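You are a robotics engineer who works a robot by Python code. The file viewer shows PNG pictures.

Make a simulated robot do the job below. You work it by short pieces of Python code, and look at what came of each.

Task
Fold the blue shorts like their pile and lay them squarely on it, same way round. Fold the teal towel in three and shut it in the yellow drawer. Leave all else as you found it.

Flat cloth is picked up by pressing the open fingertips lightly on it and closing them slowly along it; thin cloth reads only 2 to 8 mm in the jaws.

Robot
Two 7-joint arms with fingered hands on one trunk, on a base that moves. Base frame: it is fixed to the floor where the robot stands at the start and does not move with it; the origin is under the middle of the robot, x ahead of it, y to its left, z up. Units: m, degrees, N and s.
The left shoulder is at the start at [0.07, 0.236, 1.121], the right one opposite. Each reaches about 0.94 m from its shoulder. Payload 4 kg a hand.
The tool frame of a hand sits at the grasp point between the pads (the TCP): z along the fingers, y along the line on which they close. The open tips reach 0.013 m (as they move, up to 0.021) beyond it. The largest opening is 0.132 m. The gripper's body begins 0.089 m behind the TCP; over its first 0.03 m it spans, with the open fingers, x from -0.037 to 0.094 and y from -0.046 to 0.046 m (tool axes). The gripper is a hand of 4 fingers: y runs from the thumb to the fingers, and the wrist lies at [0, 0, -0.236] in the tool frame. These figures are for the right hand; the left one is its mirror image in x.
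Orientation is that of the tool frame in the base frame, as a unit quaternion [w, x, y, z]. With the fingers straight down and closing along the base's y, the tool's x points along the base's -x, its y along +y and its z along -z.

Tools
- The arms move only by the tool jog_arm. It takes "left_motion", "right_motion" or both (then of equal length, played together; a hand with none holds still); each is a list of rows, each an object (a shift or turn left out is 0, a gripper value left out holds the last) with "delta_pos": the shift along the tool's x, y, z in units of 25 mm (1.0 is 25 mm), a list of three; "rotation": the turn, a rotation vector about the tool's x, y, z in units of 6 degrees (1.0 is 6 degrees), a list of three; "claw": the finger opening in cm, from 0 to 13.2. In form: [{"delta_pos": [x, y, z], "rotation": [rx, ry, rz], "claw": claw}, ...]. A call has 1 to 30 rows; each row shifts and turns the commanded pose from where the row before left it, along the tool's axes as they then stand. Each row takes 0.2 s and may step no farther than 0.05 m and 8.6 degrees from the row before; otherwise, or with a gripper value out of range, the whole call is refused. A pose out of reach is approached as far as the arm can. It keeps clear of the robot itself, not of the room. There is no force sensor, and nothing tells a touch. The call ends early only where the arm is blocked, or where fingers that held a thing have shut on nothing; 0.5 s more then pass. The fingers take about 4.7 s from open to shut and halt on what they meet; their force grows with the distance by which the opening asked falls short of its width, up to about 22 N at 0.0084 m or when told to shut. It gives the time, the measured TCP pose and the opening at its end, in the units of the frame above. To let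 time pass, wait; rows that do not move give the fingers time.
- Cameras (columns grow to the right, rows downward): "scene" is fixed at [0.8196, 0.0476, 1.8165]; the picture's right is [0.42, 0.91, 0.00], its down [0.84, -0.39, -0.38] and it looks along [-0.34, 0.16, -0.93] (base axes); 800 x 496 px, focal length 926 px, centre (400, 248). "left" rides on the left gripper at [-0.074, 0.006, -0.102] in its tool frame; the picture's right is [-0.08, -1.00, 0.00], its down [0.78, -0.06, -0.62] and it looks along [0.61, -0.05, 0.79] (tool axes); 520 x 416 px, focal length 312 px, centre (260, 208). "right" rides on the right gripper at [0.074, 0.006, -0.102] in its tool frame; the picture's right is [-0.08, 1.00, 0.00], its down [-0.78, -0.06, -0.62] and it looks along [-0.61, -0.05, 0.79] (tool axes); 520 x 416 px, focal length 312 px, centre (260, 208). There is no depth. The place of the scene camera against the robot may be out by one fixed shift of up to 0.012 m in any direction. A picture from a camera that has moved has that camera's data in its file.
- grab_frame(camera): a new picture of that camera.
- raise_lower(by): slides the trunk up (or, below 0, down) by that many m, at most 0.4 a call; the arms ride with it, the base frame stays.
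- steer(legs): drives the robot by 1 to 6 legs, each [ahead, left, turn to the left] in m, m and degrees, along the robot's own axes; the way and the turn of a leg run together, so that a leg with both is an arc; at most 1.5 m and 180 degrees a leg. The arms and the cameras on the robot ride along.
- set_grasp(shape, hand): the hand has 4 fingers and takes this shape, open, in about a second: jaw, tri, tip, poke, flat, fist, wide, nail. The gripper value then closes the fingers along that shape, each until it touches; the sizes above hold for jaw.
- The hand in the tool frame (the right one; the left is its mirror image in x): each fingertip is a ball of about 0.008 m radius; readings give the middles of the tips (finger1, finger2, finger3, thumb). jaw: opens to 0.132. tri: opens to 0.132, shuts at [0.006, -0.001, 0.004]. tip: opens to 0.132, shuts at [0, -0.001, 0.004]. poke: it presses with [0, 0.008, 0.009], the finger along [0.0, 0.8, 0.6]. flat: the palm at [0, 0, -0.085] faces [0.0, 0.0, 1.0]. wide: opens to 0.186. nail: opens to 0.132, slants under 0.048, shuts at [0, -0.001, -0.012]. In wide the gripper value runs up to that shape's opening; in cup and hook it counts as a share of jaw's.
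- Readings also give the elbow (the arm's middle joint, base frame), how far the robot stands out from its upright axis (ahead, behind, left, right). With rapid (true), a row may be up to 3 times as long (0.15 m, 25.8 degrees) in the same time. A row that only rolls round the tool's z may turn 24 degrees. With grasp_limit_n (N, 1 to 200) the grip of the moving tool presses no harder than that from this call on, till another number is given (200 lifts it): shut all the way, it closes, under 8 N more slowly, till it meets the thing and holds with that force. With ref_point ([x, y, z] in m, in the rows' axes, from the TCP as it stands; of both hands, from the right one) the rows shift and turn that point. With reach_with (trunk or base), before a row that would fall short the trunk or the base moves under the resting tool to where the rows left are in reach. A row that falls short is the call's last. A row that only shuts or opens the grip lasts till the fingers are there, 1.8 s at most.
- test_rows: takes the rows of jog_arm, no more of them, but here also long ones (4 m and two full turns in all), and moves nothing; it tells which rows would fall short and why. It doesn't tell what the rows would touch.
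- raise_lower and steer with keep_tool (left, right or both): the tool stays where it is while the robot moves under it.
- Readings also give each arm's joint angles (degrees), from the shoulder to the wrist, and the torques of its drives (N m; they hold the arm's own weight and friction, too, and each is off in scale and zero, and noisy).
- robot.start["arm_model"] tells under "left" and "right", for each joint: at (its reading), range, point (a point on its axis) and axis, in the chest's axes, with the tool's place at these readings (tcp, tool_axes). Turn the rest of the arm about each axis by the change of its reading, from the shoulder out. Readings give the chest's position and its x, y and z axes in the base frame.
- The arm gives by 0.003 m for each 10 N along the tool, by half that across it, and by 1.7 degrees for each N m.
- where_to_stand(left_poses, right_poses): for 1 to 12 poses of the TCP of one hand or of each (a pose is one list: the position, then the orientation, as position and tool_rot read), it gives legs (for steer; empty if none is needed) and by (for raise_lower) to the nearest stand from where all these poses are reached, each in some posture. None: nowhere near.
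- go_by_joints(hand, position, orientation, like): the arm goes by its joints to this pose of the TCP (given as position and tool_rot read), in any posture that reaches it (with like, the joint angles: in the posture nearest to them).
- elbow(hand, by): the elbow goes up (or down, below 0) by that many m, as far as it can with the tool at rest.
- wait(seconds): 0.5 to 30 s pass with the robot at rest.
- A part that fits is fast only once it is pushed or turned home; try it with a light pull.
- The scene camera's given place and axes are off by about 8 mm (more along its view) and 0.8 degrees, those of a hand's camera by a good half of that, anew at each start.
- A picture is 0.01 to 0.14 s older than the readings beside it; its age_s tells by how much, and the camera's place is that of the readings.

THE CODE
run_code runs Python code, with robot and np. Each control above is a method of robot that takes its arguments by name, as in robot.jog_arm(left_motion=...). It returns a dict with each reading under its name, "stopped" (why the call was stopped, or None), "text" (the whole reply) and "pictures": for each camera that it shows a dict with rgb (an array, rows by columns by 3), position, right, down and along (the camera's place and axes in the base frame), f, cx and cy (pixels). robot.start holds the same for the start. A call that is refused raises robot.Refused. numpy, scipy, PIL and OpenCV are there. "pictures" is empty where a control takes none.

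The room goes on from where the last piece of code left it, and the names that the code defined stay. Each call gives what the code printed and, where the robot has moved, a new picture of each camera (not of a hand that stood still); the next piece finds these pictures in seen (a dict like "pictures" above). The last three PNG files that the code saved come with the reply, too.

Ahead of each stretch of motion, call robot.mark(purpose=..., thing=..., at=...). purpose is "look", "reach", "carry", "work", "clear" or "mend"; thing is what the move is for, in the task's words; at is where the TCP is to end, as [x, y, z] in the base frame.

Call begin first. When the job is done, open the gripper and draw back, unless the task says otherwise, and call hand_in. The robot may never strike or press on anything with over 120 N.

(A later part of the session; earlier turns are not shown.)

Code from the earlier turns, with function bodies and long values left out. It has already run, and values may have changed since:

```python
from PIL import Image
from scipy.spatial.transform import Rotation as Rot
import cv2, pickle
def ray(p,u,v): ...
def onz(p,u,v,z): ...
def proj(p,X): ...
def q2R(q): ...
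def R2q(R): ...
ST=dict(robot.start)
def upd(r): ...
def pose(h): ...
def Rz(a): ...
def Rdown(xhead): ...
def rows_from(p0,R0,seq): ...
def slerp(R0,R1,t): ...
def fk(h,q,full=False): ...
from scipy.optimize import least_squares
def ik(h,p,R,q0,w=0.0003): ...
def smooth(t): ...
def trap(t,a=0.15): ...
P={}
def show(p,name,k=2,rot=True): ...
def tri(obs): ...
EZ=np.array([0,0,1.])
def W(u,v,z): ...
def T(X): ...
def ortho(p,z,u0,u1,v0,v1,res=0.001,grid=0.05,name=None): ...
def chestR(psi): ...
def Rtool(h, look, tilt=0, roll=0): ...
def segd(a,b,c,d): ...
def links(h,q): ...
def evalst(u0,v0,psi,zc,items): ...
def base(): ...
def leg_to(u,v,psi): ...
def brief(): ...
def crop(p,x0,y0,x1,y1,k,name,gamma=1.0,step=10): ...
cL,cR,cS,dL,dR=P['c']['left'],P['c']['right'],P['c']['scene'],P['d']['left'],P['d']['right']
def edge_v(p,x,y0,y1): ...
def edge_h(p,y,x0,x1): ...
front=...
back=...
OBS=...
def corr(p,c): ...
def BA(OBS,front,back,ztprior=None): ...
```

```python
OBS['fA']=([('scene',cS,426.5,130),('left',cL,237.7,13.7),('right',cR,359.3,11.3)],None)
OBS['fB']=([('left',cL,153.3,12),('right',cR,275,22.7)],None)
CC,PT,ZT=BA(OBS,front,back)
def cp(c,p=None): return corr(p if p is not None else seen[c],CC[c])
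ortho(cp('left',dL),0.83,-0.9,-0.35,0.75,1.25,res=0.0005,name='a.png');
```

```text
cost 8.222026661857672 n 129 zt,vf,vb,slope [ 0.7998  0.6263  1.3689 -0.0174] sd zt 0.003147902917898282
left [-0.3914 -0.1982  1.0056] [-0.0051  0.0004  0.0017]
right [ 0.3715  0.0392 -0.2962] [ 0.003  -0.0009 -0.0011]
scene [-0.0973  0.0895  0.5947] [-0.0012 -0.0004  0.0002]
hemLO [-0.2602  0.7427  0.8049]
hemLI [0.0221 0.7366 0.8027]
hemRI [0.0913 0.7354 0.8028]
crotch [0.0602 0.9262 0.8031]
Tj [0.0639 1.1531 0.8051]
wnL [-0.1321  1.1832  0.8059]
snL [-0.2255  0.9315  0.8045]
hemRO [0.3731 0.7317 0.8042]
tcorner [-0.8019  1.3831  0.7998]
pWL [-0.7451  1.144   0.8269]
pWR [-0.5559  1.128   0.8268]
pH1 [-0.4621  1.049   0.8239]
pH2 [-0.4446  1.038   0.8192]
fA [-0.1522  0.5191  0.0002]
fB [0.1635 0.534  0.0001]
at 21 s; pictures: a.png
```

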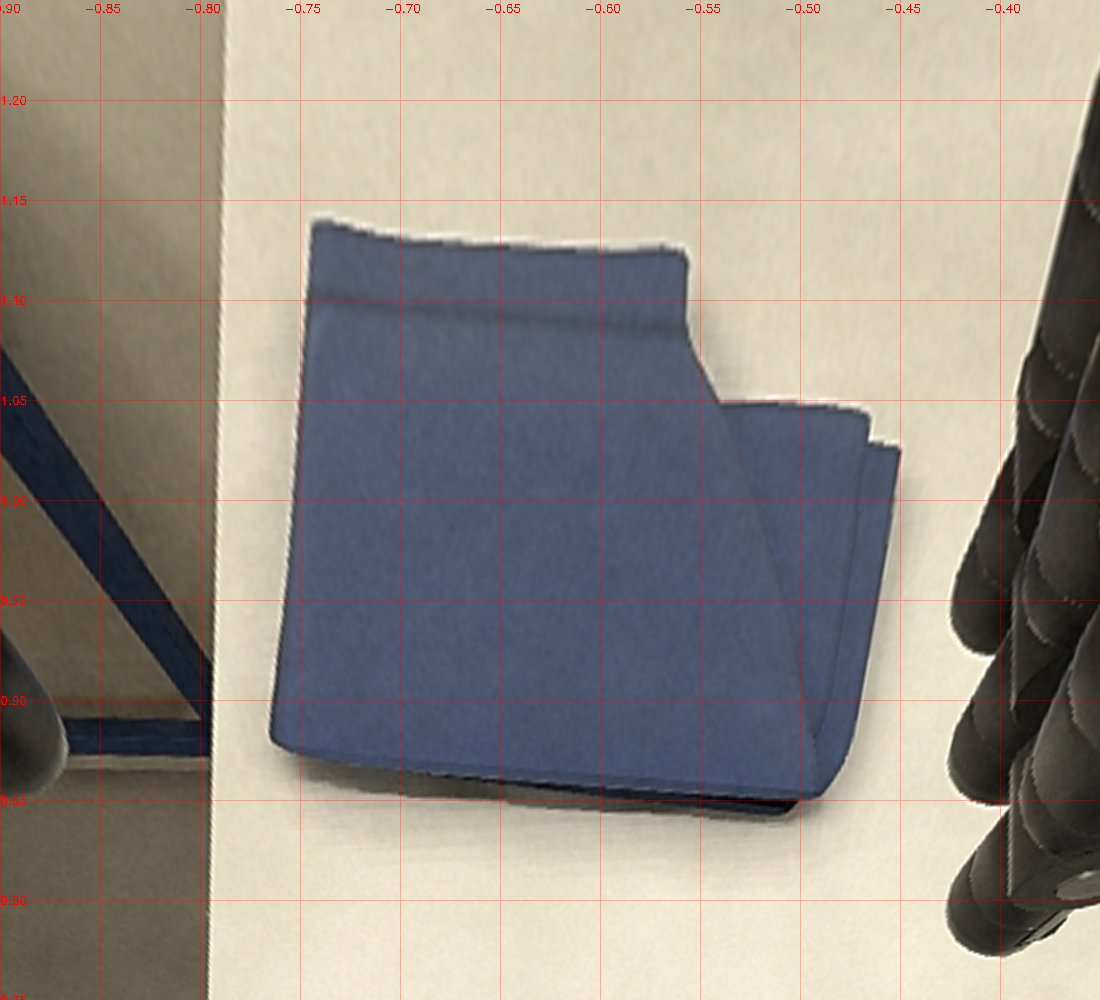

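```python
def pe(o): 
    for x in o[0]: print('    ',x[0],x[1],float(x[2]),float(x[3]),x[4])
    print('     clear',o[1])
for st in [(-0.385,0.49,48),(-0.40,0.48,52),(-0.40,0.50,55)]:
    print(st);pe(evalst(*st,1.17,[('left',W(-0.128,1.17,0.813),Rtool('left',-20)),('right',W(-0.236,0.825,0.813),Rtool('right',0))]))
    pe(evalst(*st,1.17,[('left',W(-0.128,1.17,0.90),Rtool('left',-20)),('right',W(-0.236,0.80,0.90),Rtool('right',0))]))
    print('  lifted');pe(evalst(*st,1.17,[('left',W(-0.09,1.14,0.92),Rtool('left',-20)),('right',W(-0.13,0.825,0.97),Rtool('right',0))]))
for st in [(-0.05,0.49,48),(0.0,0.50,45),(0.03,0.50,38)]:
    print('end',st);pe(evalst(*st,1.17,[('left',W(0.26,1.135,0.83),Rtool('left',15,-20)),('right',W(0.35,0.815,0.83),Rtool('right',0,-30))]))
ortho(cp('right',dR),0.805,-0.35,0.15,0.68,1.3,res=0.0005,name='a.png');
```

```text
(-0.385, 0.49, 48)
     left [100.0, 31.0, -123.0, 62.0, -69.0, 21.0, -30.0] 0.0 0.0 [0.65, 0.33, -0.36]
     right [102.0, -16.0, -108.0, 98.0, -68.0, 8.0, 156.0] 0.0 0.0 [0.33, 0.15, -0.36]
     clear 0.207
     left [112.0, 30.0, -131.0, 66.0, -71.0, 29.0, -28.0] 0.0 0.0 [0.65, 0.33, -0.27]
     right [117.0, -12.0, -103.0, 108.0, -64.0, 19.0, 163.0] 0.0 0.0 [0.32, 0.13, -0.27]
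     clear 0.209
  lifted
     left [114.0, 24.0, -132.0, 65.0, -70.0, 33.0, -23.0] 0.0 0.0 [0.65, 0.29, -0.25]
     right [126.0, -2.0, -108.0, 102.0, -63.0, 31.0, 148.0] 0.0 0.0 [0.41, 0.08, -0.2]
     clear 0.246
(-0.4, 0.48, 52)
     left [100.0, 35.0, -123.0, 61.0, -69.0, 20.0, -31.0] 0.0 0.0 [0.64, 0.38, -0.36]
     right [101.0, -19.0, -108.0, 92.0, -68.0, 10.0, 150.0] 0.0 0.0 [0.34, 0.17, -0.36]
     clear 0.204
     left [112.0, 34.0, -132.0, 64.0, -72.0, 29.0, -30.0] 0.0 0.0 [0.64, 0.38, -0.27]
     right [117.0, -15.0, -103.0, 103.0, -65.0, 21.0, 157.0] 0.0 0.0 [0.33, 0.15, -0.27]
     clear 0.204
  lifted
     left [114.0, 28.0, -133.0, 64.0, -71.0, 32.0, -25.0] 0.0 0.0 [0.65, 0.33, -0.25]
     right [125.0, -6.0, -109.0, 96.0, -64.0, 33.0, 142.0] 0.0 0.0 [0.43, 0.11, -0.2]
     clear 0.245
(-0.4, 0.5, 55)
     left [102.0, 42.0, -122.0, 71.0, -69.0, 16.0, -26.0] 0.0 0.0 [0.61, 0.39, -0.36]
     right [102.0, -20.0, -107.0, 95.0, -68.0, 9.0, 150.0] 0.0 0.0 [0.32, 0.17, -0.36]
     clear 0.212
     left [115.0, 41.0, -131.0, 74.0, -72.0, 25.0, -25.0] 0.0 0.0 [0.61, 0.39, -0.27]
     right [117.0, -16.0, -102.0, 105.0, -64.0, 20.0, 158.0] 0.0 0.0 [0.31, 0.15, -0.27]
     clear 0.211
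  lifted
     left [117.0, 35.0, -132.0, 74.0, -72.0, 28.0, -20.0] 0.0 0.0 [0.62, 0.35, -0.25]
     right [126.0, -7.0, -107.0, 98.0, -63.0, 32.0, 142.0] 0.0 0.0 [0.41, 0.11, -0.2]
     clear 0.263
end (-0.05, 0.49, 48)
     left [94.0, 1.0, -147.0, 28.0, -84.0, 50.0, -7.0] 0.021 4.6 [0.66, 0.27, -0.34]
     right [98.0, 16.0, -116.0, 76.0, -60.0, 42.0, 107.0] 0.0 0.0 [0.51, -0.03, -0.34]
     clear 0.294
end (0.0, 0.5, 45)
     left [96.0, 1.0, -147.0, 33.0, -84.0, 49.0, -7.0] 0.008 1.7 [0.63, 0.27, -0.34]
     right [96.0, 23.0, -111.0, 90.0, -59.0, 33.0, 116.0] 0.0 0.0 [0.47, -0.02, -0.34]
     clear 0.302
end (0.03, 0.5, 38)
     left [95.0, -5.0, -147.0, 31.0, -84.0, 49.0, -9.0] 0.011 2.4 [0.64, 0.21, -0.34]
     right [94.0, 34.0, -107.0, 101.0, -59.0, 27.0, 122.0] 0.0 0.0 [0.45, -0.06, -0.34]
     clear 0.299
at 21 s; pictures: a.png
```

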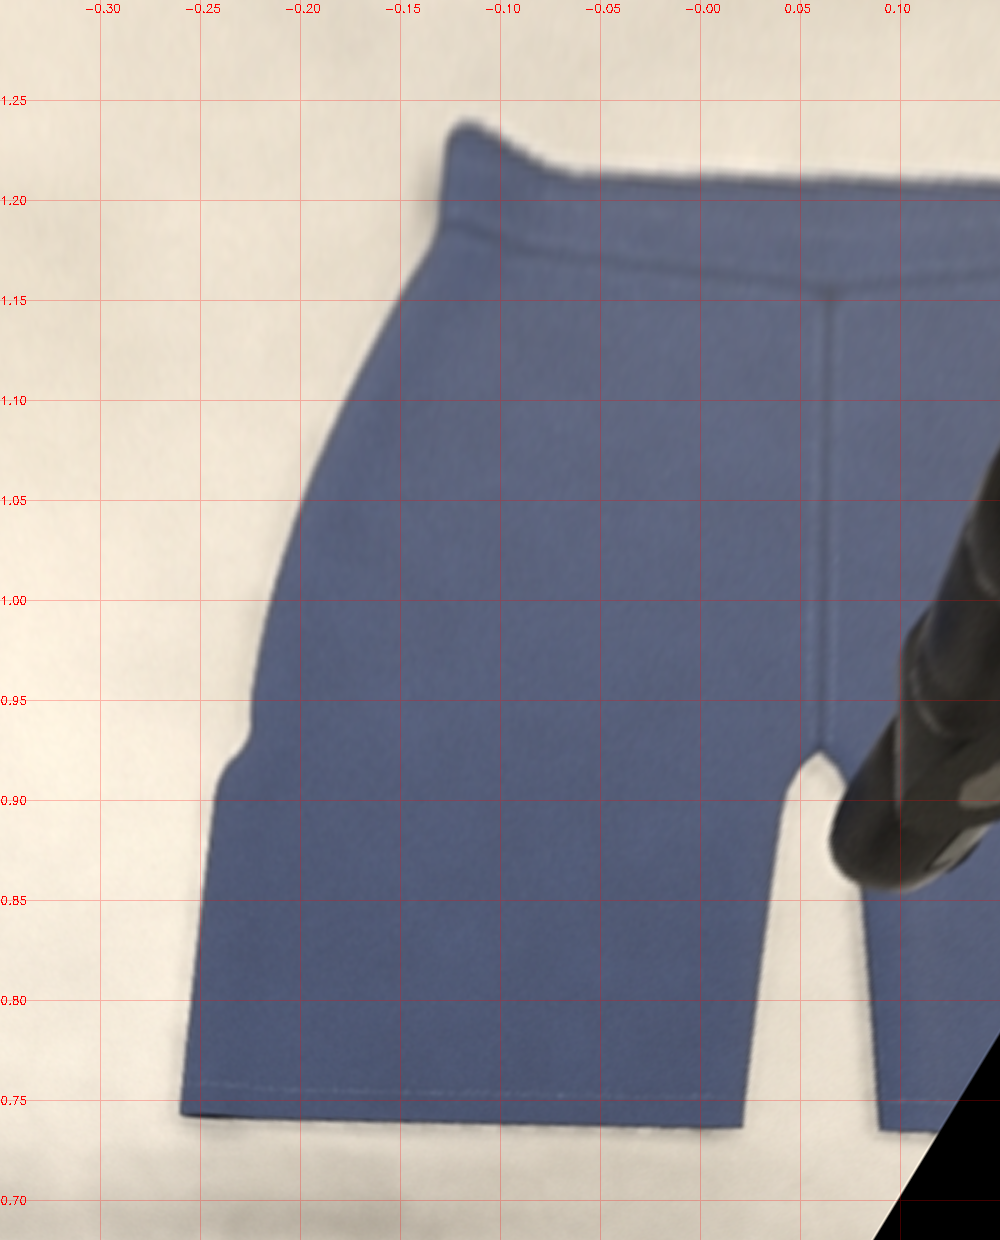

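```python
def virt(st,p,R):
    # pose (base frame) as it would be relative to the robot at stance st, mapped to the present stance
    u0,v0,psi=st; x,y,hd=ST['robot x, y, heading']
    M=Rz(hd)@chestR(psi).T
    return M@(p-W(u0,v0,0))+np.array([x,y,0]),M@R
def trows(**k):
    kw={}
    for h,seq in k.items():
        p,R=pose(h); kw[h+'_motion']=rows_from(p,R,seq)
    t=robot.test_rows(**kw)['text']; print('\n'.join(l for l in t.split('\n') if 'fingertips at' not in l))
st=(-0.395,0.485,45)
trows(right=[virt(st,W(-0.236,0.795,0.90),Rtool('right',0)),virt(st,W(-0.236,0.795,0.813),Rtool('right',0)),virt(st,W(-0.236,0.825,0.813),Rtool('right',0)),virt(st,W(-0.13,0.825,0.97),Rtool('right',0))])
trows(left=[virt(st,W(-0.128,1.165,0.90),Rtool('left',-20)),virt(st,W(-0.128,1.165,0.813),Rtool('left',-20))])
pe(evalst(*st,1.17,[('left',W(-0.128,1.165,0.90),Rtool('left',-20)),('right',W(-0.236,0.795,0.90),Rtool('right',0))]))
print(leg_to(*st))
```

```text
right hand would fall short: row 4 (row 4: the arm would meet the other arm; short by 0.172 m and 0.0 degrees; another posture of the arm reaches the last pose; with reach_with the robot looks for a place from which the rows are in reach)
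left hand would fall short: row 1, 2 (row 1: joint 1, 2 at its end (1 is at the shoulder); short by 0.067 m and 14.0 degrees; another posture of the arm reaches the last pose; with reach_with the robot looks for a place from which the rows are in reach)
     left [110.0, 22.0, -132.0, 59.0, -70.0, 33.0, -30.0] 0.0 0.0 [0.67, 0.29, -0.27]
     right [116.0, -8.0, -104.0, 111.0, -64.0, 19.0, 164.0] 0.0 0.0 [0.33, 0.11, -0.27]
     clear 0.212
[0.19479403128967018, 0.06812434084736968, -45.0]
at 21 s; pictures: scene
```

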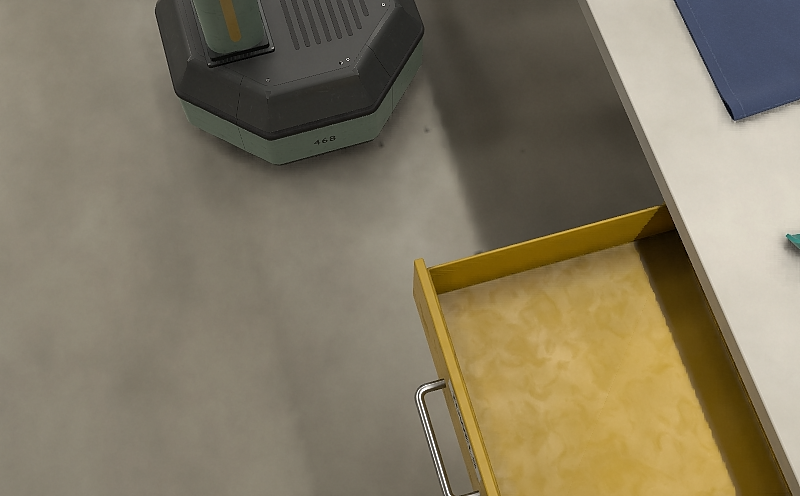

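```python
robot.mark(purpose='reach',thing='blue shorts',at=W(-0.135,1.16,0.95).tolist())
upd(robot.steer(legs=[leg_to(*st)]))
brief()
if ST['stopped'] is None and abs(base()[0]-st[0])<0.03 and abs(base()[1]-st[1])<0.03:
    try:
        upd(robot.go_by_joints(hand='left',position=W(-0.135,1.16,0.95).tolist(),orientation=[float(a) for a in R2q(Rtool('left',-20))],like=[115,22,-132,60,-70,35,-30]))
    except robot.Refused as e: print('refused',e)
    brief()
```

```text
t 23.5 stopped None base [-0.397  0.484 45.2  ] chest z 1.1705
left [-0.2437  0.9425  1.0719] z-axis [-0.004  0.003 -1.   ] open 0.1318 q [-24.9, 142.7, 47.7, 122.2, -67.7, 42.4, 73.9] 
    tq [15.51, 3.13, 4.98, -4.15, -0.12, 0.03, -0.04] tips [[-0.0232, 0.0739, 0.0054], [0.0002, 0.0735, 0.0052], [0.0234, 0.0736, 0.0046], [-0.0002, -0.0756, 0.0035]]
right [0.0666 0.6295 1.0699] z-axis [ 0.001  0.007 -1.   ] open 0.1319 q [147.7, 42.1, -122.2, 121.8, -77.1, 39.1, 72.3] 
    tq [7.52, -3.89, 5.59, -1.82, 0.27, 0.37, 0.14] tips [[0.0237, 0.074, 0.0051], [-0.0005, 0.0744, 0.0048], [-0.0232, 0.0742, 0.0052], [-0.0003, -0.0753, 0.0038]]
t 29.6 stopped None base [-0.397  0.484 45.2  ] chest z 1.1705
left [-0.1348  1.1605  0.95  ] z-axis [ 0.002 -0.002 -1.   ] open 0.1318 q [116.0, 25.3, -129.4, 63.4, -75.7, 33.0, -30.4] 
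    tq [29.31, -2.29, 5.26, -3.36, -0.17, -0.05, -0.1] tips [[-0.0232, 0.0739, 0.0054], [0.0002, 0.0735, 0.0052], [0.0234, 0.0736, 0.0046], [-0.0002, -0.0756, 0.0035]]
right [0.0663 0.6292 1.0702] z-axis [ 0.001  0.007 -1.   ] open 0.1319 q [147.8, 42.2, -122.1, 122.0, -77.2, 39.1, 72.5] 
    tq [7.42, -3.71, 5.49, -1.92, 0.33, 0.24, 0.08] tips [[0.0237, 0.074, 0.0051], [-0.0005, 0.0744, 0.0048], [-0.0232, 0.0742, 0.0052], [-0.0003, -0.0753, 0.0038]]
at 30 s; pictures: scene, right, left
```

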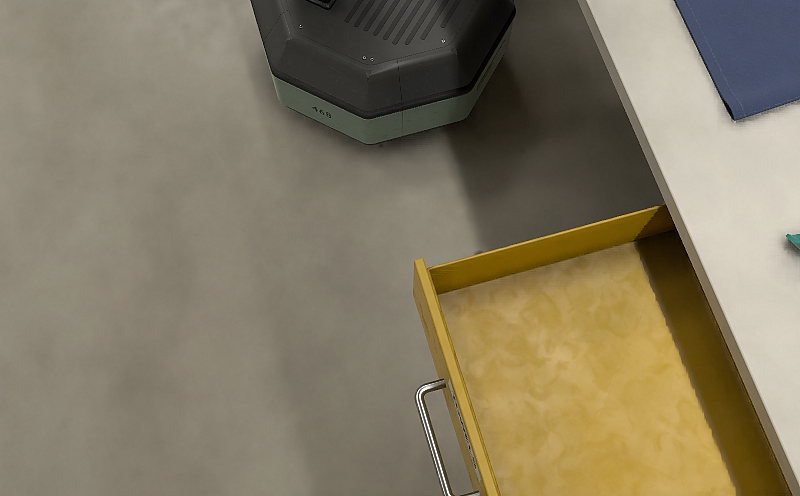

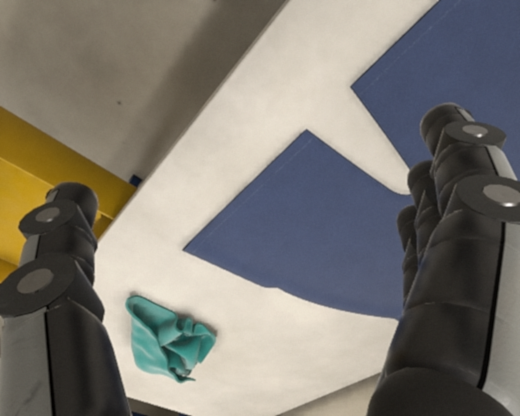

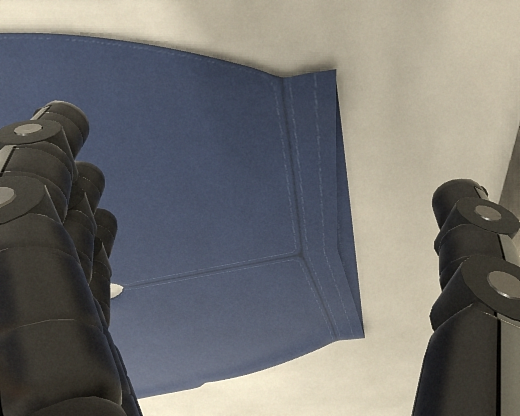

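```python
P['e']=dict(seen);eL,eR=P['e']['left'],P['e']['right']
crop(eL,100,50,390,350,4,'a.png',0.7)
crop(eR,100,70,380,270,5,'b.png',0.8)
```

```text
at 30 s; pictures: a.png, b.png
```

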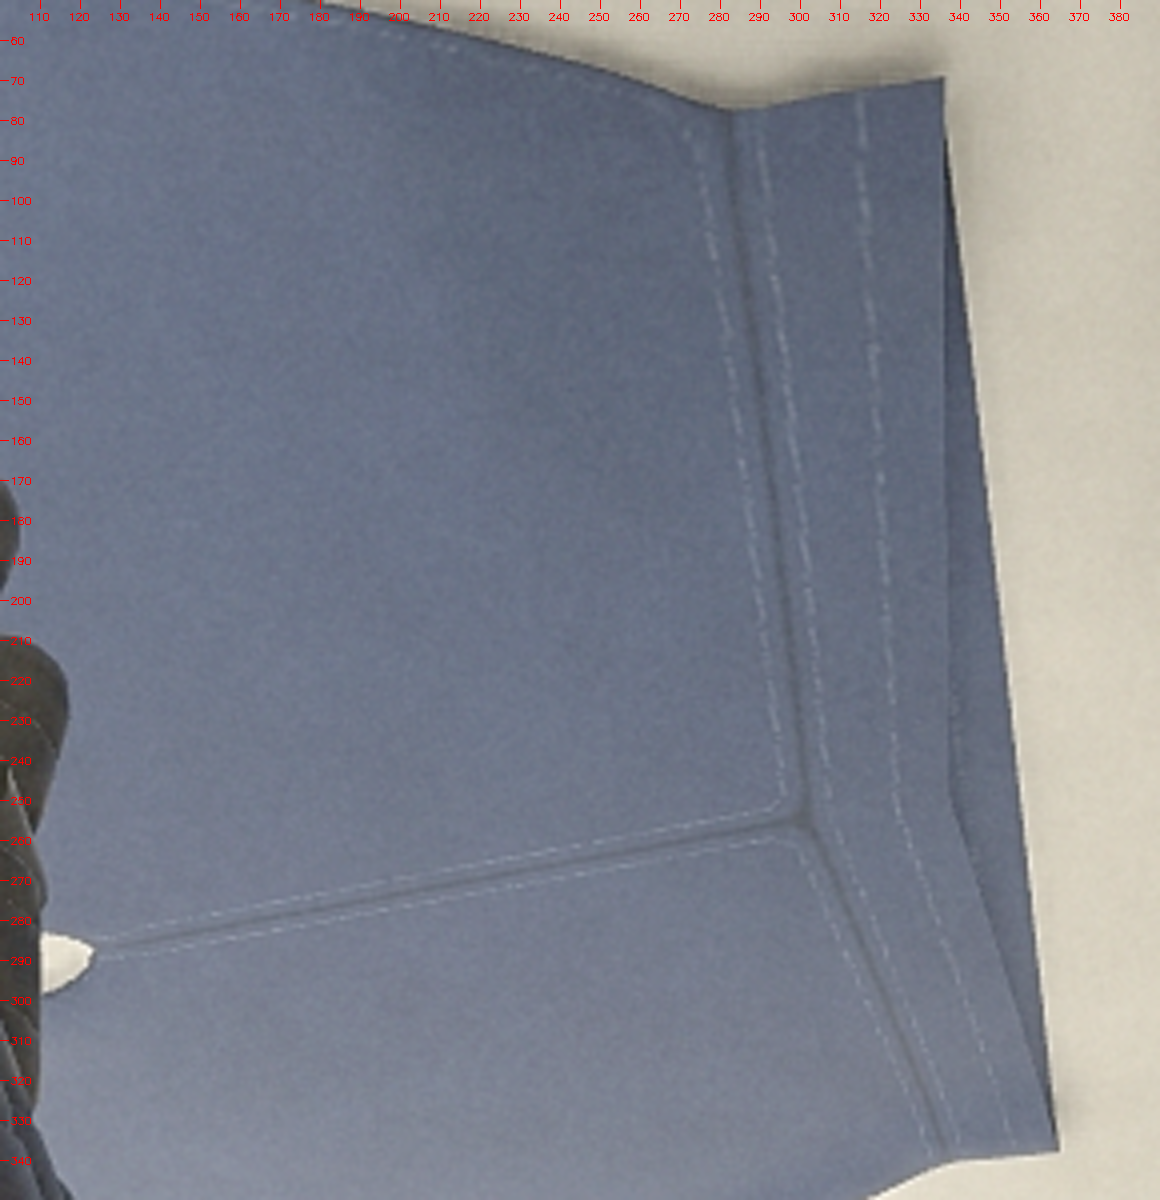

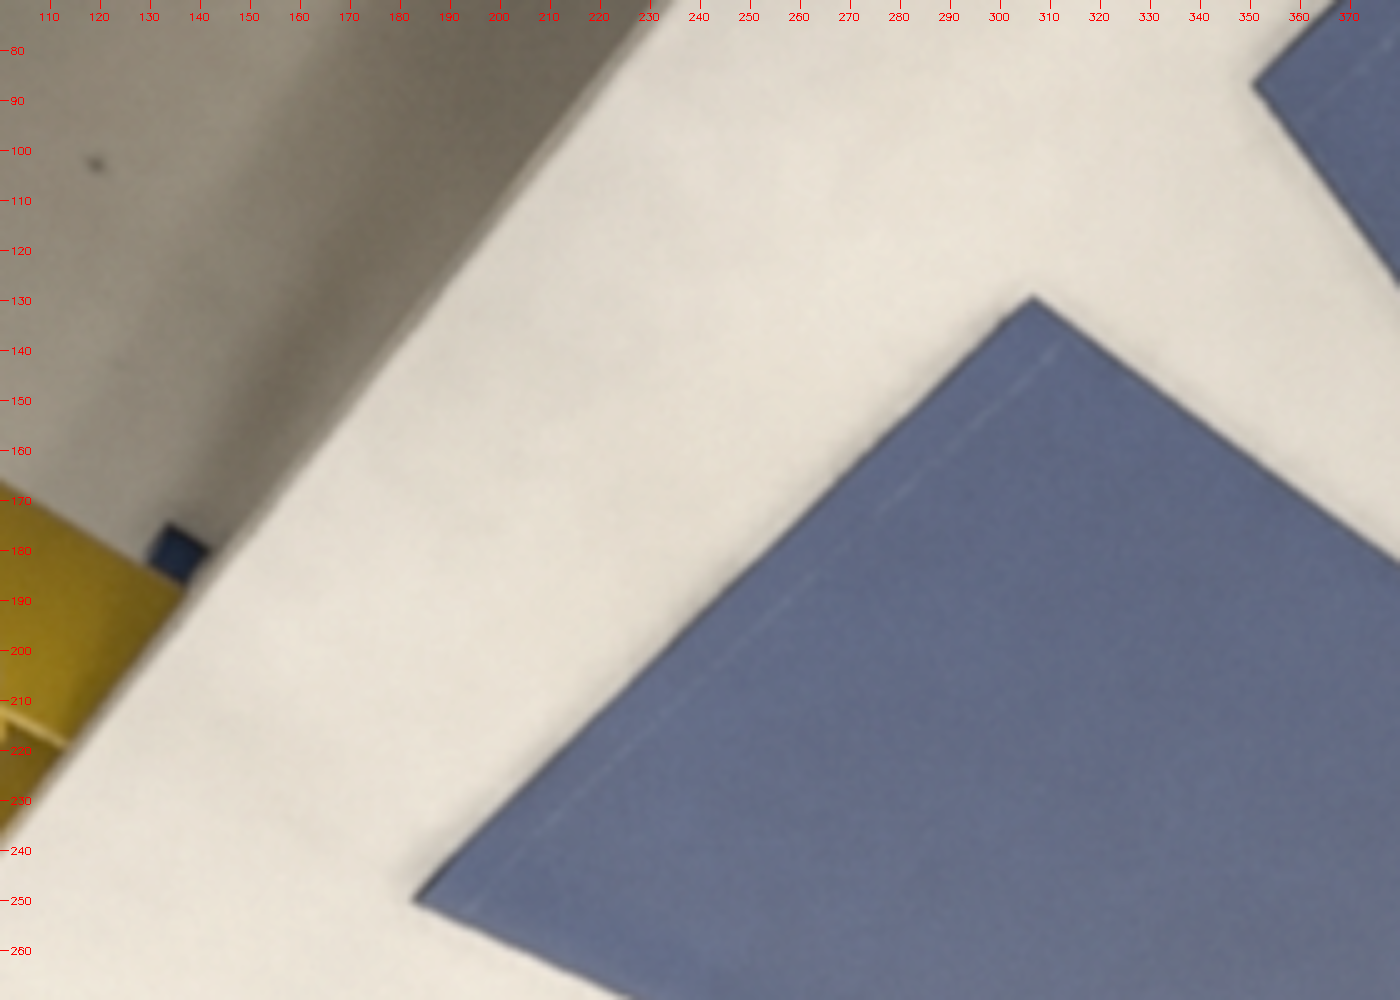

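```python
OBS['Tj'][0].append(('left',eL,300.5,255));OBS['crotch'][0].append(('left',eL,124,287.5));OBS['wnL'][0].append(('left',eL,283,77.5))
OBS['hemLI'][0].append(('right',eR,350.5,87));OBS['hemRI'][0].append(('right',eR,306.8,129));OBS['hemRO'][0].append(('right',eR,182.5,250));OBS['fB'][0].append(('right',eR,119.2,102.8))
OBS['wnR']=([('left',eL,337,340.5),('right',cR,260.5,305)],(0.008,0.005))
OBS['wcR']=([('left',eL,365,337.7),('right',cR,261.5,313)],(0.01,0.01))
OBS['wcL']=([('left',eL,336.3,69),('right',dR,250.5,324),('left',cL,214.5,311)],(0.01,0.01))
CC,PT,ZT=BA(OBS,front,back)
ortho(cp('left',eL),0.808,-0.25,0.35,0.9,1.3,res=0.0005,name='a.png');
```

```text
cost 253.57392712353482 n 160 zt,vf,vb,slope [ 0.7989  0.6244  1.3641 -0.0197] sd zt 0.002837230914660679
left [-0.2368 -0.2737  1.095 ] [-0.0019  0.0008  0.0018]
right [ 0.5126  0.128  -0.2023] [ 0.0041 -0.0021 -0.0014]
scene [-0.0382 -0.043   0.6852] [-0.0021 -0.0008  0.0007]
hemLO [-0.2623  0.741   0.8041]
hemLI [0.0197 0.7347 0.802 ]
hemRI [0.0885 0.7333 0.802 ]
crotch [0.0576 0.9235 0.8021]
Tj [0.0616 1.1498 0.8039]
wnL [-0.1341  1.1772  0.8066]
snL [-0.2275  0.9296  0.8036]
hemRO [0.3708 0.7286 0.8037]
tcorner [-0.8025  1.3805  0.7989]
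pWL [-0.7479  1.1459  0.8237]
pWR [-0.5579  1.1286  0.8243]
pH1 [-0.464   1.0489  0.8218]
pH2 [-0.4465  1.0379  0.8173]
fA [-0.156   0.515   0.0004]
fB [0.1668 0.5298 0.0001]
wnR [0.2593 1.1644 0.8056]
wcR [0.2594 1.2053 0.8076]
wcL [-0.13    1.2157  0.8104]
at 30 s; pictures: a.png
```

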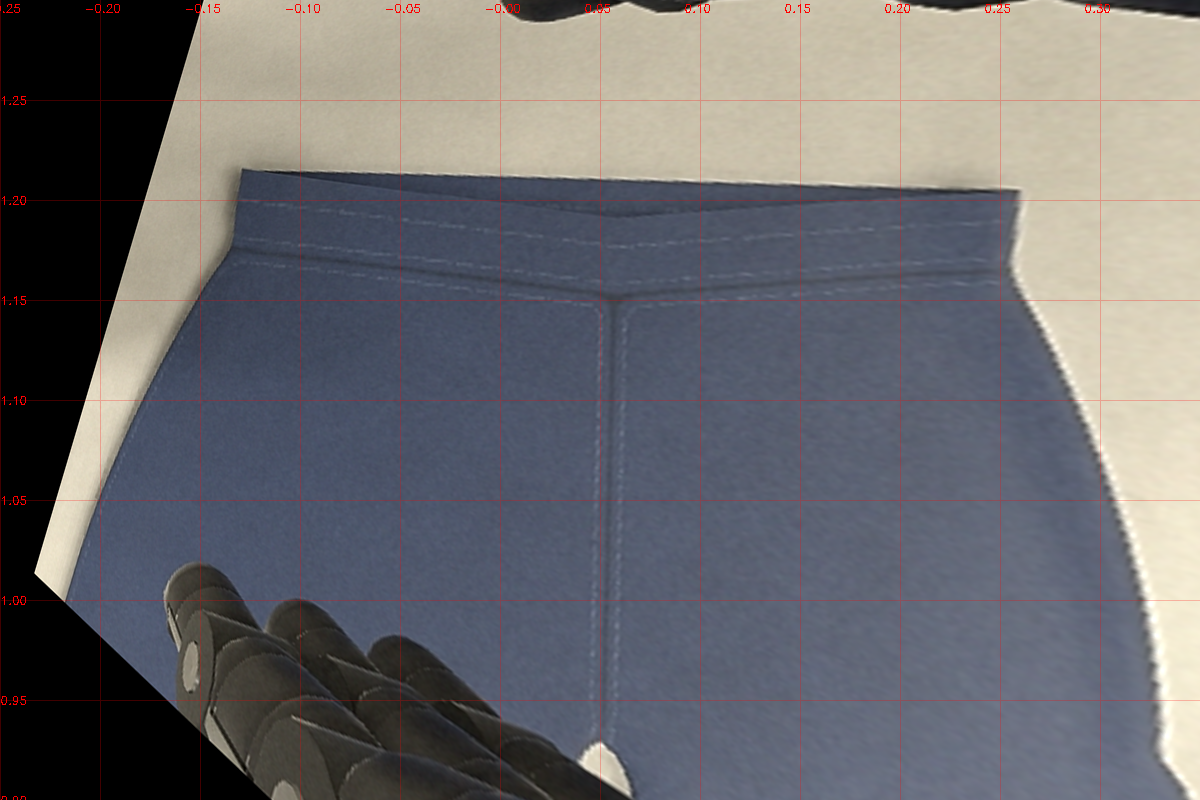

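```python
OBS['fB'][0].pop()
CC,PT,ZT=BA(OBS,front,back)
from scipy.interpolate import PchipInterpolator
def path(h,wps,N,prof=trap,start=None):
    # wps: list of (s, p, R, claw) with s in (0,1]; smooth through the waypoints
    p0,R0=start if start else pose(h)
    ss=[0]+[w[0] for w in wps];ps=np.array([p0]+[w[1] for w in wps]);Rs=[R0]+[w[2] for w in wps]
    f=PchipInterpolator(ss,ps,axis=0)
    seq=[]
    for i in range(1,N+1):
        s=prof(i/N); k=min(max(np.searchsorted(ss,s)-1,0),len(wps)-1); t=(s-ss[k])/(ss[k+1]-ss[k])
        c=wps[k][3] if len(wps[k])>3 else None
        if isinstance(c,tuple): c=c[0]+(c[1]-c[0])*t
        seq.append((f(s),slerp(Rs[k],Rs[k+1],t),c))
    return seq
def go(test=False,extra={},**k):
    kw={}
    for h,seq in k.items():
        p,R=pose(h); kw[h+'_motion']=rows_from(p,R,seq)
    t=robot.test_rows(**kw)['text']
    ok='every row is in reach' in t
    if test or not ok:
        print('TEST:','\n'.join(l for l in t.split('\n') if 'fingertips at' not in l)); return None
    r=upd(robot.jog_arm(**kw,**extra))
    if r['stopped']: print('STOPPED',r['stopped'])
    return r
gL=W(-0.125,1.162,0);gR=W(-0.237,0.793,0);RL1=Rtool('left',-20);RR1=Rtool('right',0)
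robot.mark(purpose='reach',thing='blue shorts',at=(gR+EZ*0.84).tolist())
N=20
go(left=path('left',[(1,gL+EZ*0.84,RL1,6.0)],N),right=path('right',[(0.75,gR+EZ*0.91+W(0.02,-0.01,0),slerp(pose('right')[1],RR1,0.9),6.0),(1,gR+EZ*0.84,RR1,6.0)],N))
brief()
```

```text
cost 9.48677709177624 n 158 zt,vf,vb,slope [ 0.7998  0.6246  1.3658 -0.0182] sd zt 0.0027884494906172475
left [-0.3309 -0.1851  1.0545] [-0.0024  0.0001  0.0011]
right [ 0.4038  0.1298 -0.282 ] [ 0.0048 -0.0024 -0.0017]
scene [-0.0297  0.0078  0.5908] [-0.0022 -0.0009  0.0008]
hemLO [-0.2627  0.741   0.8049]
hemLI [0.0193 0.7351 0.8026]
hemRI [0.0881 0.7338 0.8027]
crotch [0.0569 0.9241 0.8029]
Tj [0.0605 1.1503 0.8051]
wnL [-0.135   1.1773  0.8079]
snL [-0.2282  0.9296  0.8045]
hemRO [0.3704 0.7293 0.8046]
tcorner [-0.8042  1.3812  0.7998]
pWL [-0.7478  1.143   0.8266]
pWR [-0.5586  1.1269  0.8264]
pH1 [-0.4648  1.0478  0.8235]
pH2 [-0.4473  1.0368  0.8189]
fA [-0.1561  0.5166  0.0003]
fB [0.1597 0.5317 0.0001]
wnR [0.2582 1.165  0.8069]
wcR [0.2582 1.2059 0.8089]
wcL [-0.1311  1.2155  0.8119]
t 34.8 stopped None base [-0.397  0.484 45.2  ] chest z 1.1693
left [-0.1251  1.1617  0.839 ] z-axis [-0.002  0.    -1.   ] open 0.0592 q [104.1, 24.9, -127.5, 61.2, -67.8, 25.8, -27.6] 
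    tq [29.26, -1.3, 4.86, -3.29, -0.08, -0.09, -0.07] tips [[-0.0231, 0.0376, 0.0059], [0.0002, 0.0379, 0.0052], [0.0229, 0.0377, 0.0042], [-0.0008, -0.0392, 0.0055]]
right [-0.2365  0.7933  0.84  ] z-axis [ 0.006  0.    -1.   ] open 0.0598 q [109.7, -10.6, -108.2, 110.5, -63.4, 10.5, 165.4] 
    tq [9.37, 2.12, 5.86, 0.67, 0.27, 0.29, 0.07] tips [[0.0238, 0.0387, 0.0045], [-0.0003, 0.038, 0.0056], [-0.0227, 0.0385, 0.005], [0.0003, -0.039, 0.0038]]
at 35 s; pictures: scene, right, left
```

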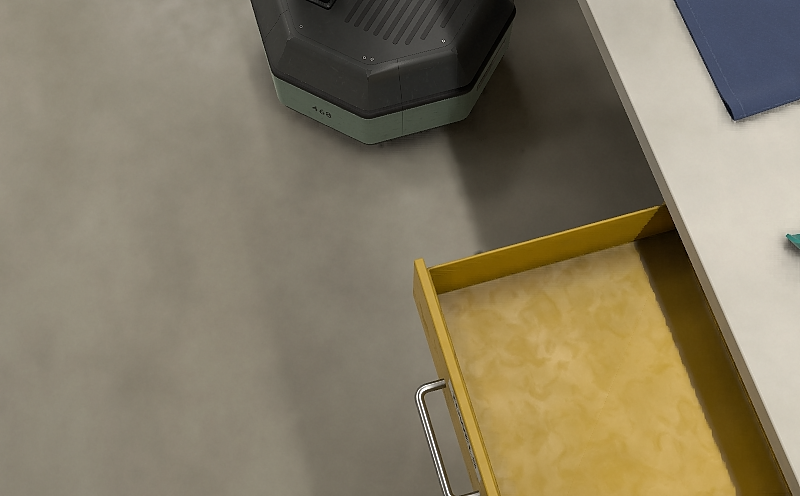

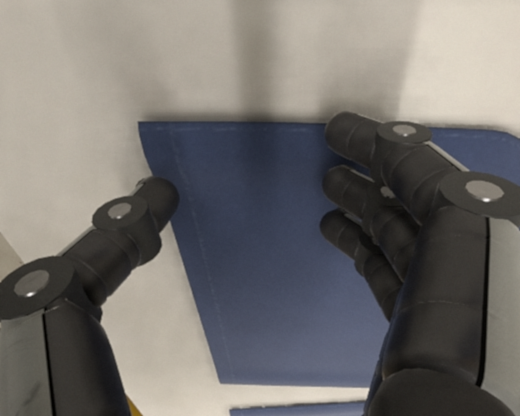

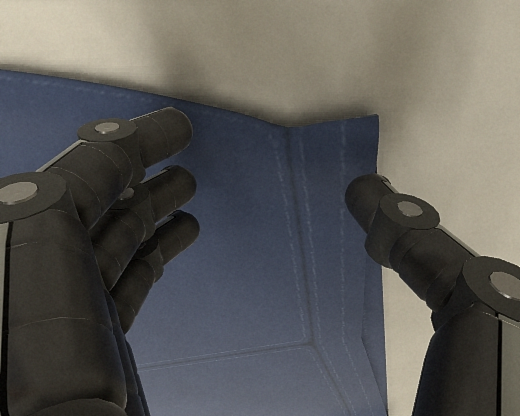

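```python
P['f']=dict(seen)
def tipsW(h):
    p,R=pose(h); return np.array([p+R@np.array(t) for t in ST[h+'_fingertips']])
def mark_pts(p,pts,name,k=2,col=(255,0,0)):
    im=cv2.resize(p['rgb'],None,fx=k,fy=k,interpolation=cv2.INTER_CUBIC)
    for X in pts:
        u,v=proj(p,X)*k; cv2.drawMarker(im,(int(u),int(v)),col,cv2.MARKER_CROSS,12,1)
    Image.fromarray(im).save(name)
for h,n in(('left','a.png'),('right','b.png')):
    t=tipsW(h);l=t.copy();l[:,2]=0.805
    mark_pts(cp(h),list(t)+list(l),n)
fL,fR=cp('left'),cp('right')
print(tri([(fL,378.5,114),(cp('left',eL),336.3,69)]),tri([(fL,289,127),(cp('left',eL),283,77.5)]),tri([(fL,312,345),(cp('left',eL),300.5,255)]))
print(tri([(fR,138,122),(cp('right',dR),327.5,79)]),tri([(fR,219,383),(cp('right',dR),83,92.5)]))
```

```text
(array([0.0434, 1.2233, 0.8001]), [array([-0. ,  0.1]), array([ 0., -0.])]) (array([0.0328, 1.1837, 0.7984]), [array([ 0.9, -0.1]), array([-0.5,  0.1])]) (array([0.2206, 1.1304, 0.8043]), [array([0.1, 0. ]), array([-0.,  0.])])
(array([-0.1561,  0.7719,  0.8019]), [array([-2.4, -2.1]), array([-0.9,  0.9])]) (array([0.1242, 0.7262, 0.798 ]), [array([0.1, 0.1]), array([ 0., -0.])])
at 35 s; pictures: a.png, b.png
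```

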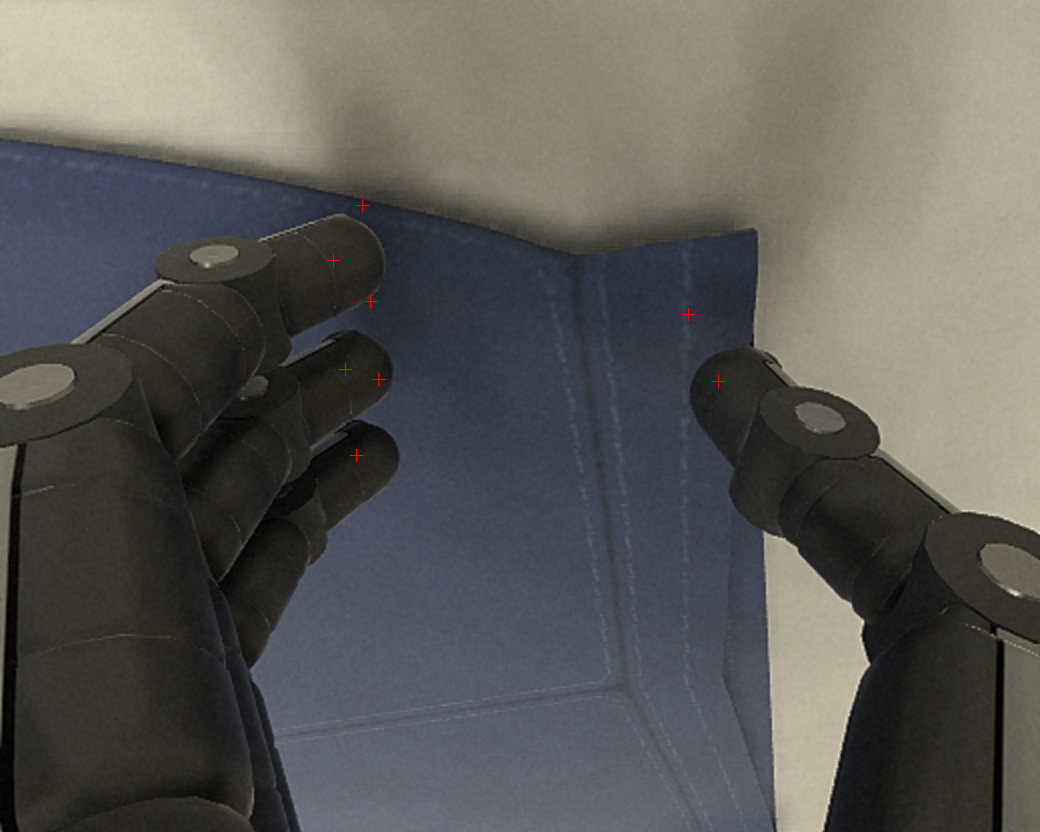

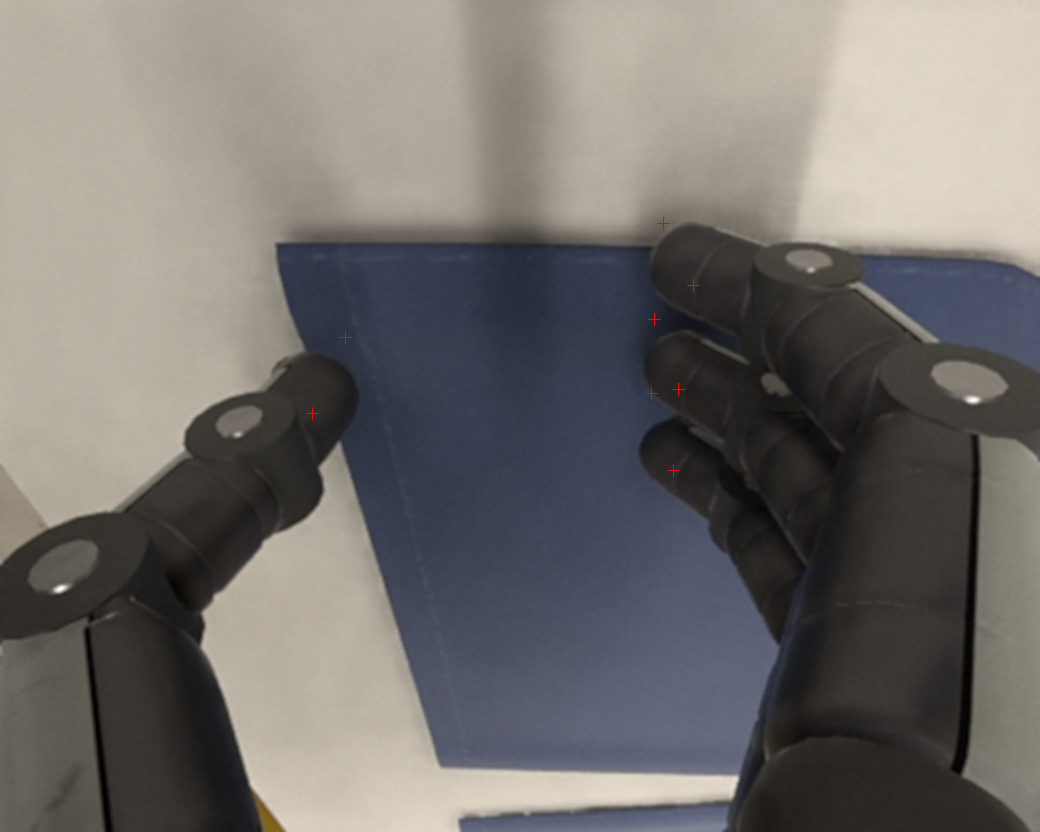

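```python
gR=W(-0.238,0.797,0)
robot.mark(purpose='reach',thing='blue shorts',at=(gR+EZ*0.814).tolist())
N=6
go(left=path('left',[(1,gL+EZ*0.814,RL1)],N,smooth),right=path('right',[(1,gR+EZ*0.814,RR1)],N,smooth))
brief()
```

```text
t 36.5 stopped None base [-0.397  0.484 45.2  ] chest z 1.1696
left [-0.1252  1.1616  0.8143] z-axis [-0.002  0.    -1.   ] open 0.0592 q [101.3, 24.6, -127.5, 60.0, -65.8, 24.7, -27.5] 
    tq [29.36, -1.19, 4.92, -2.63, 0.06, -0.13, -0.13] tips [[-0.0231, 0.0376, 0.0059], [0.0002, 0.0379, 0.0052], [0.0229, 0.0377, 0.0042], [-0.0008, -0.0392, 0.0055]]
right [-0.2382  0.7977  0.817 ] z-axis [ 0.001  0.008 -1.   ] open 0.0598 q [107.0, -11.7, -110.5, 108.6, -62.2, 7.7, 164.3] 
    tq [7.6, 0.35, 4.46, 1.0, 0.76, 0.28, 0.09] tips [[0.0238, 0.0387, 0.0045], [-0.0001, 0.0377, 0.0049], [-0.0233, 0.0369, 0.0056], [-0.0008, -0.0395, 0.0028]]
at 37 s; pictures: scene, right, left
```

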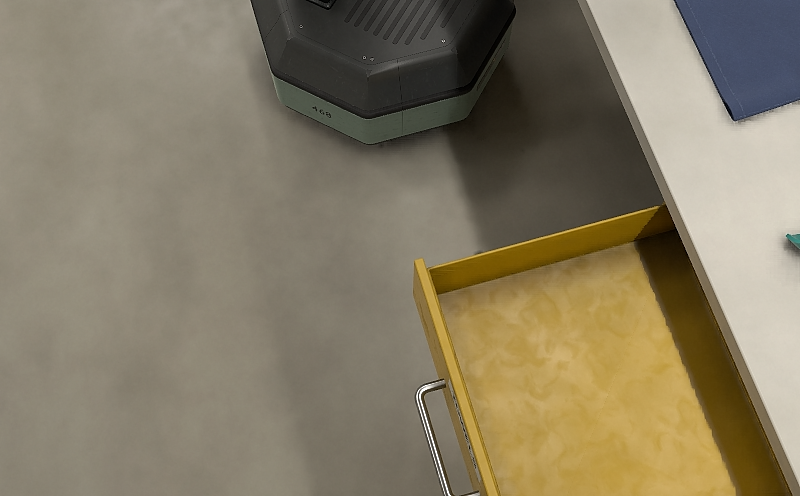

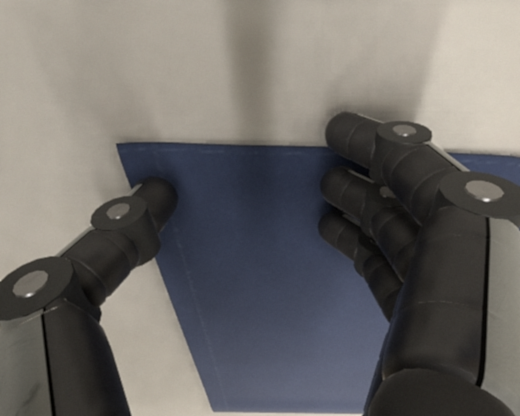

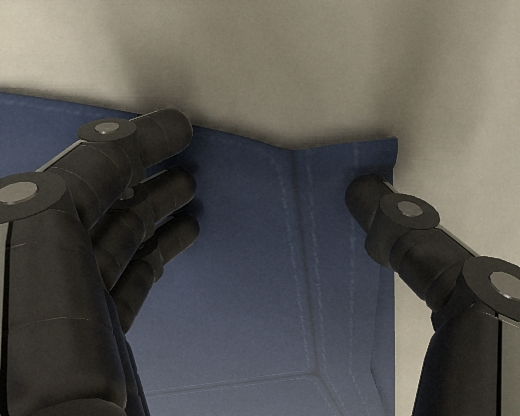

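```python
go(left=path('left',[(1,gL+EZ*0.809,RL1)],2,smooth))
brief()
```

```text
t 37.5 stopped None base [-0.397  0.484 45.2  ] chest z 1.1695
left [-0.1251  1.1618  0.8101] z-axis [-0.    -0.002 -1.   ] open 0.0596 q [100.8, 24.5, -127.5, 59.5, -65.5, 24.7, -27.6] 
    tq [28.48, -0.99, 4.96, -2.29, -0.06, -0.07, -0.15] tips [[-0.0231, 0.0376, 0.0059], [0.0002, 0.0379, 0.0052], [0.0229, 0.0377, 0.0042], [-0.0008, -0.0392, 0.0055]]
right [-0.2383  0.7975  0.8173] z-axis [ 0.001  0.01  -1.   ] open 0.0598 q [107.0, -11.7, -110.4, 108.7, -62.2, 7.6, 164.5] 
    tq [7.52, 1.03, 4.53, 0.93, 0.96, 0.16, 0.02] tips [[0.0238, 0.0387, 0.0045], [-0.0001, 0.0377, 0.0049], [-0.0233, 0.0369, 0.0056], [-0.0008, -0.0395, 0.0028]]
at 38 s; pictures: scene, left
```

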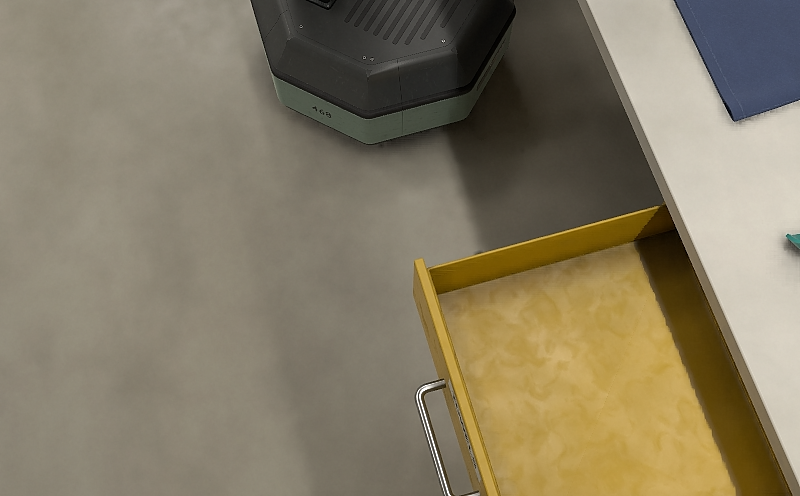

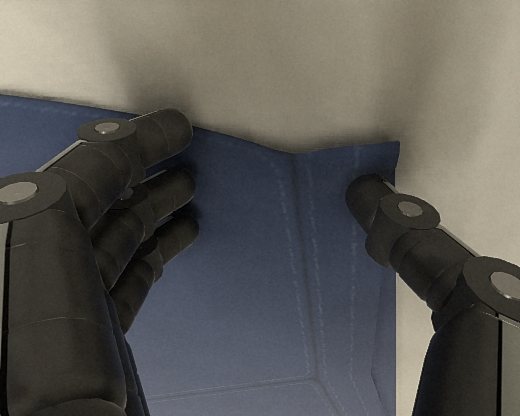

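```python
def pinch_rows(o0,shift=0.5,down=0.0,step=0.5,tail=2):
    # close from o0 cm; TCP moves toward the fingers (+y) by shift*closure
    n=int(np.ceil(o0/step)); rows=[]
    for i in range(1,n+1):
        rows.append({'delta_pos':[0,shift*(o0/n)*0.01/0.025,(down/0.025 if i==1 else 0)],'claw':max(0.0,o0-o0*i/n)})
    return rows+[{'claw':0.0}]*tail
robot.mark(purpose='reach',thing='blue shorts',at=W(-0.238,0.827,0.816).tolist())
upd(robot.jog_arm(left_motion=pinch_rows(6,0.5,0.002),right_motion=pinch_rows(6,0.5,0.0005)))
brief()
```

```text
t 40.8 stopped None base [-0.397  0.484 45.2  ] chest z 1.1698
left [-0.1356  1.1343  0.8096] z-axis [ 0.  0. -1.] open 0.0058 q [102.1, 28.7, -124.9, 69.9, -65.8, 19.5, -22.6] 
    tq [25.01, -1.35, 4.67, -1.8, -0.44, 0.23, -0.16] tips [[-0.0227, 0.0019, 0.0007], [0.0, 0.0146, 0.0049], [0.0228, 0.0028, 0.0013], [0.0002, -0.0022, -0.0002]]
right [-0.2383  0.8266  0.8161] z-axis [-0.     0.004 -1.   ] open 0.0081 q [105.6, -13.7, -110.3, 101.4, -63.5, 9.9, 159.3] 
    tq [8.05, 0.98, 4.78, 0.64, 0.84, 0.03, 0.12] tips [[0.023, 0.0018, 0.0012], [-0.0003, 0.0126, 0.0039], [-0.0229, 0.0056, 0.0022], [0.0001, -0.0042, -0.0009]]
at 41 s; pictures: scene, right, left
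```

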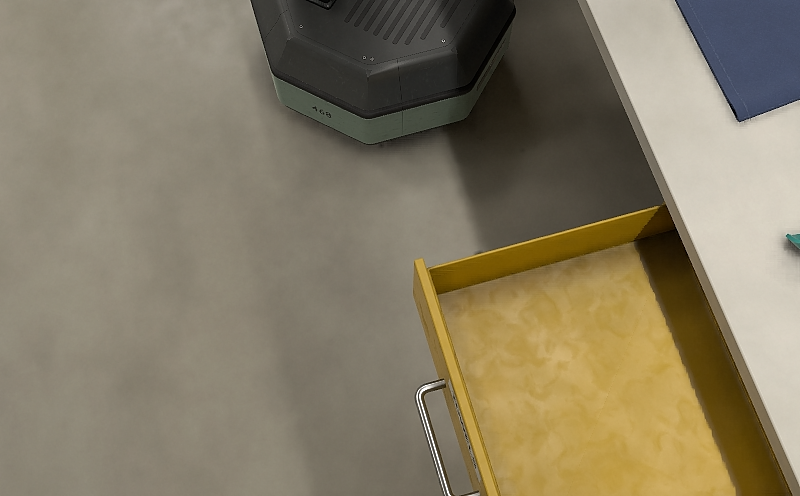

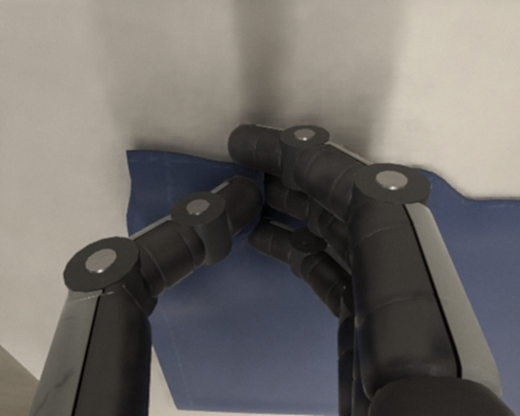

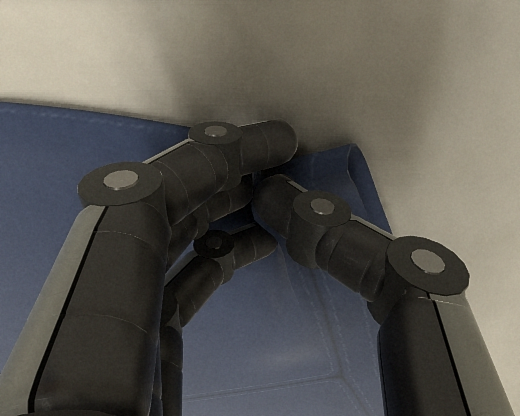

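```python
P['g']=dict(seen)
crop(seen['left'],150,90,420,330,5,'a.png',0.55)
crop(seen['right'],100,90,500,330,4,'b.png',0.55)
```

```text
at 41 s; pictures: a.png, b.png
```

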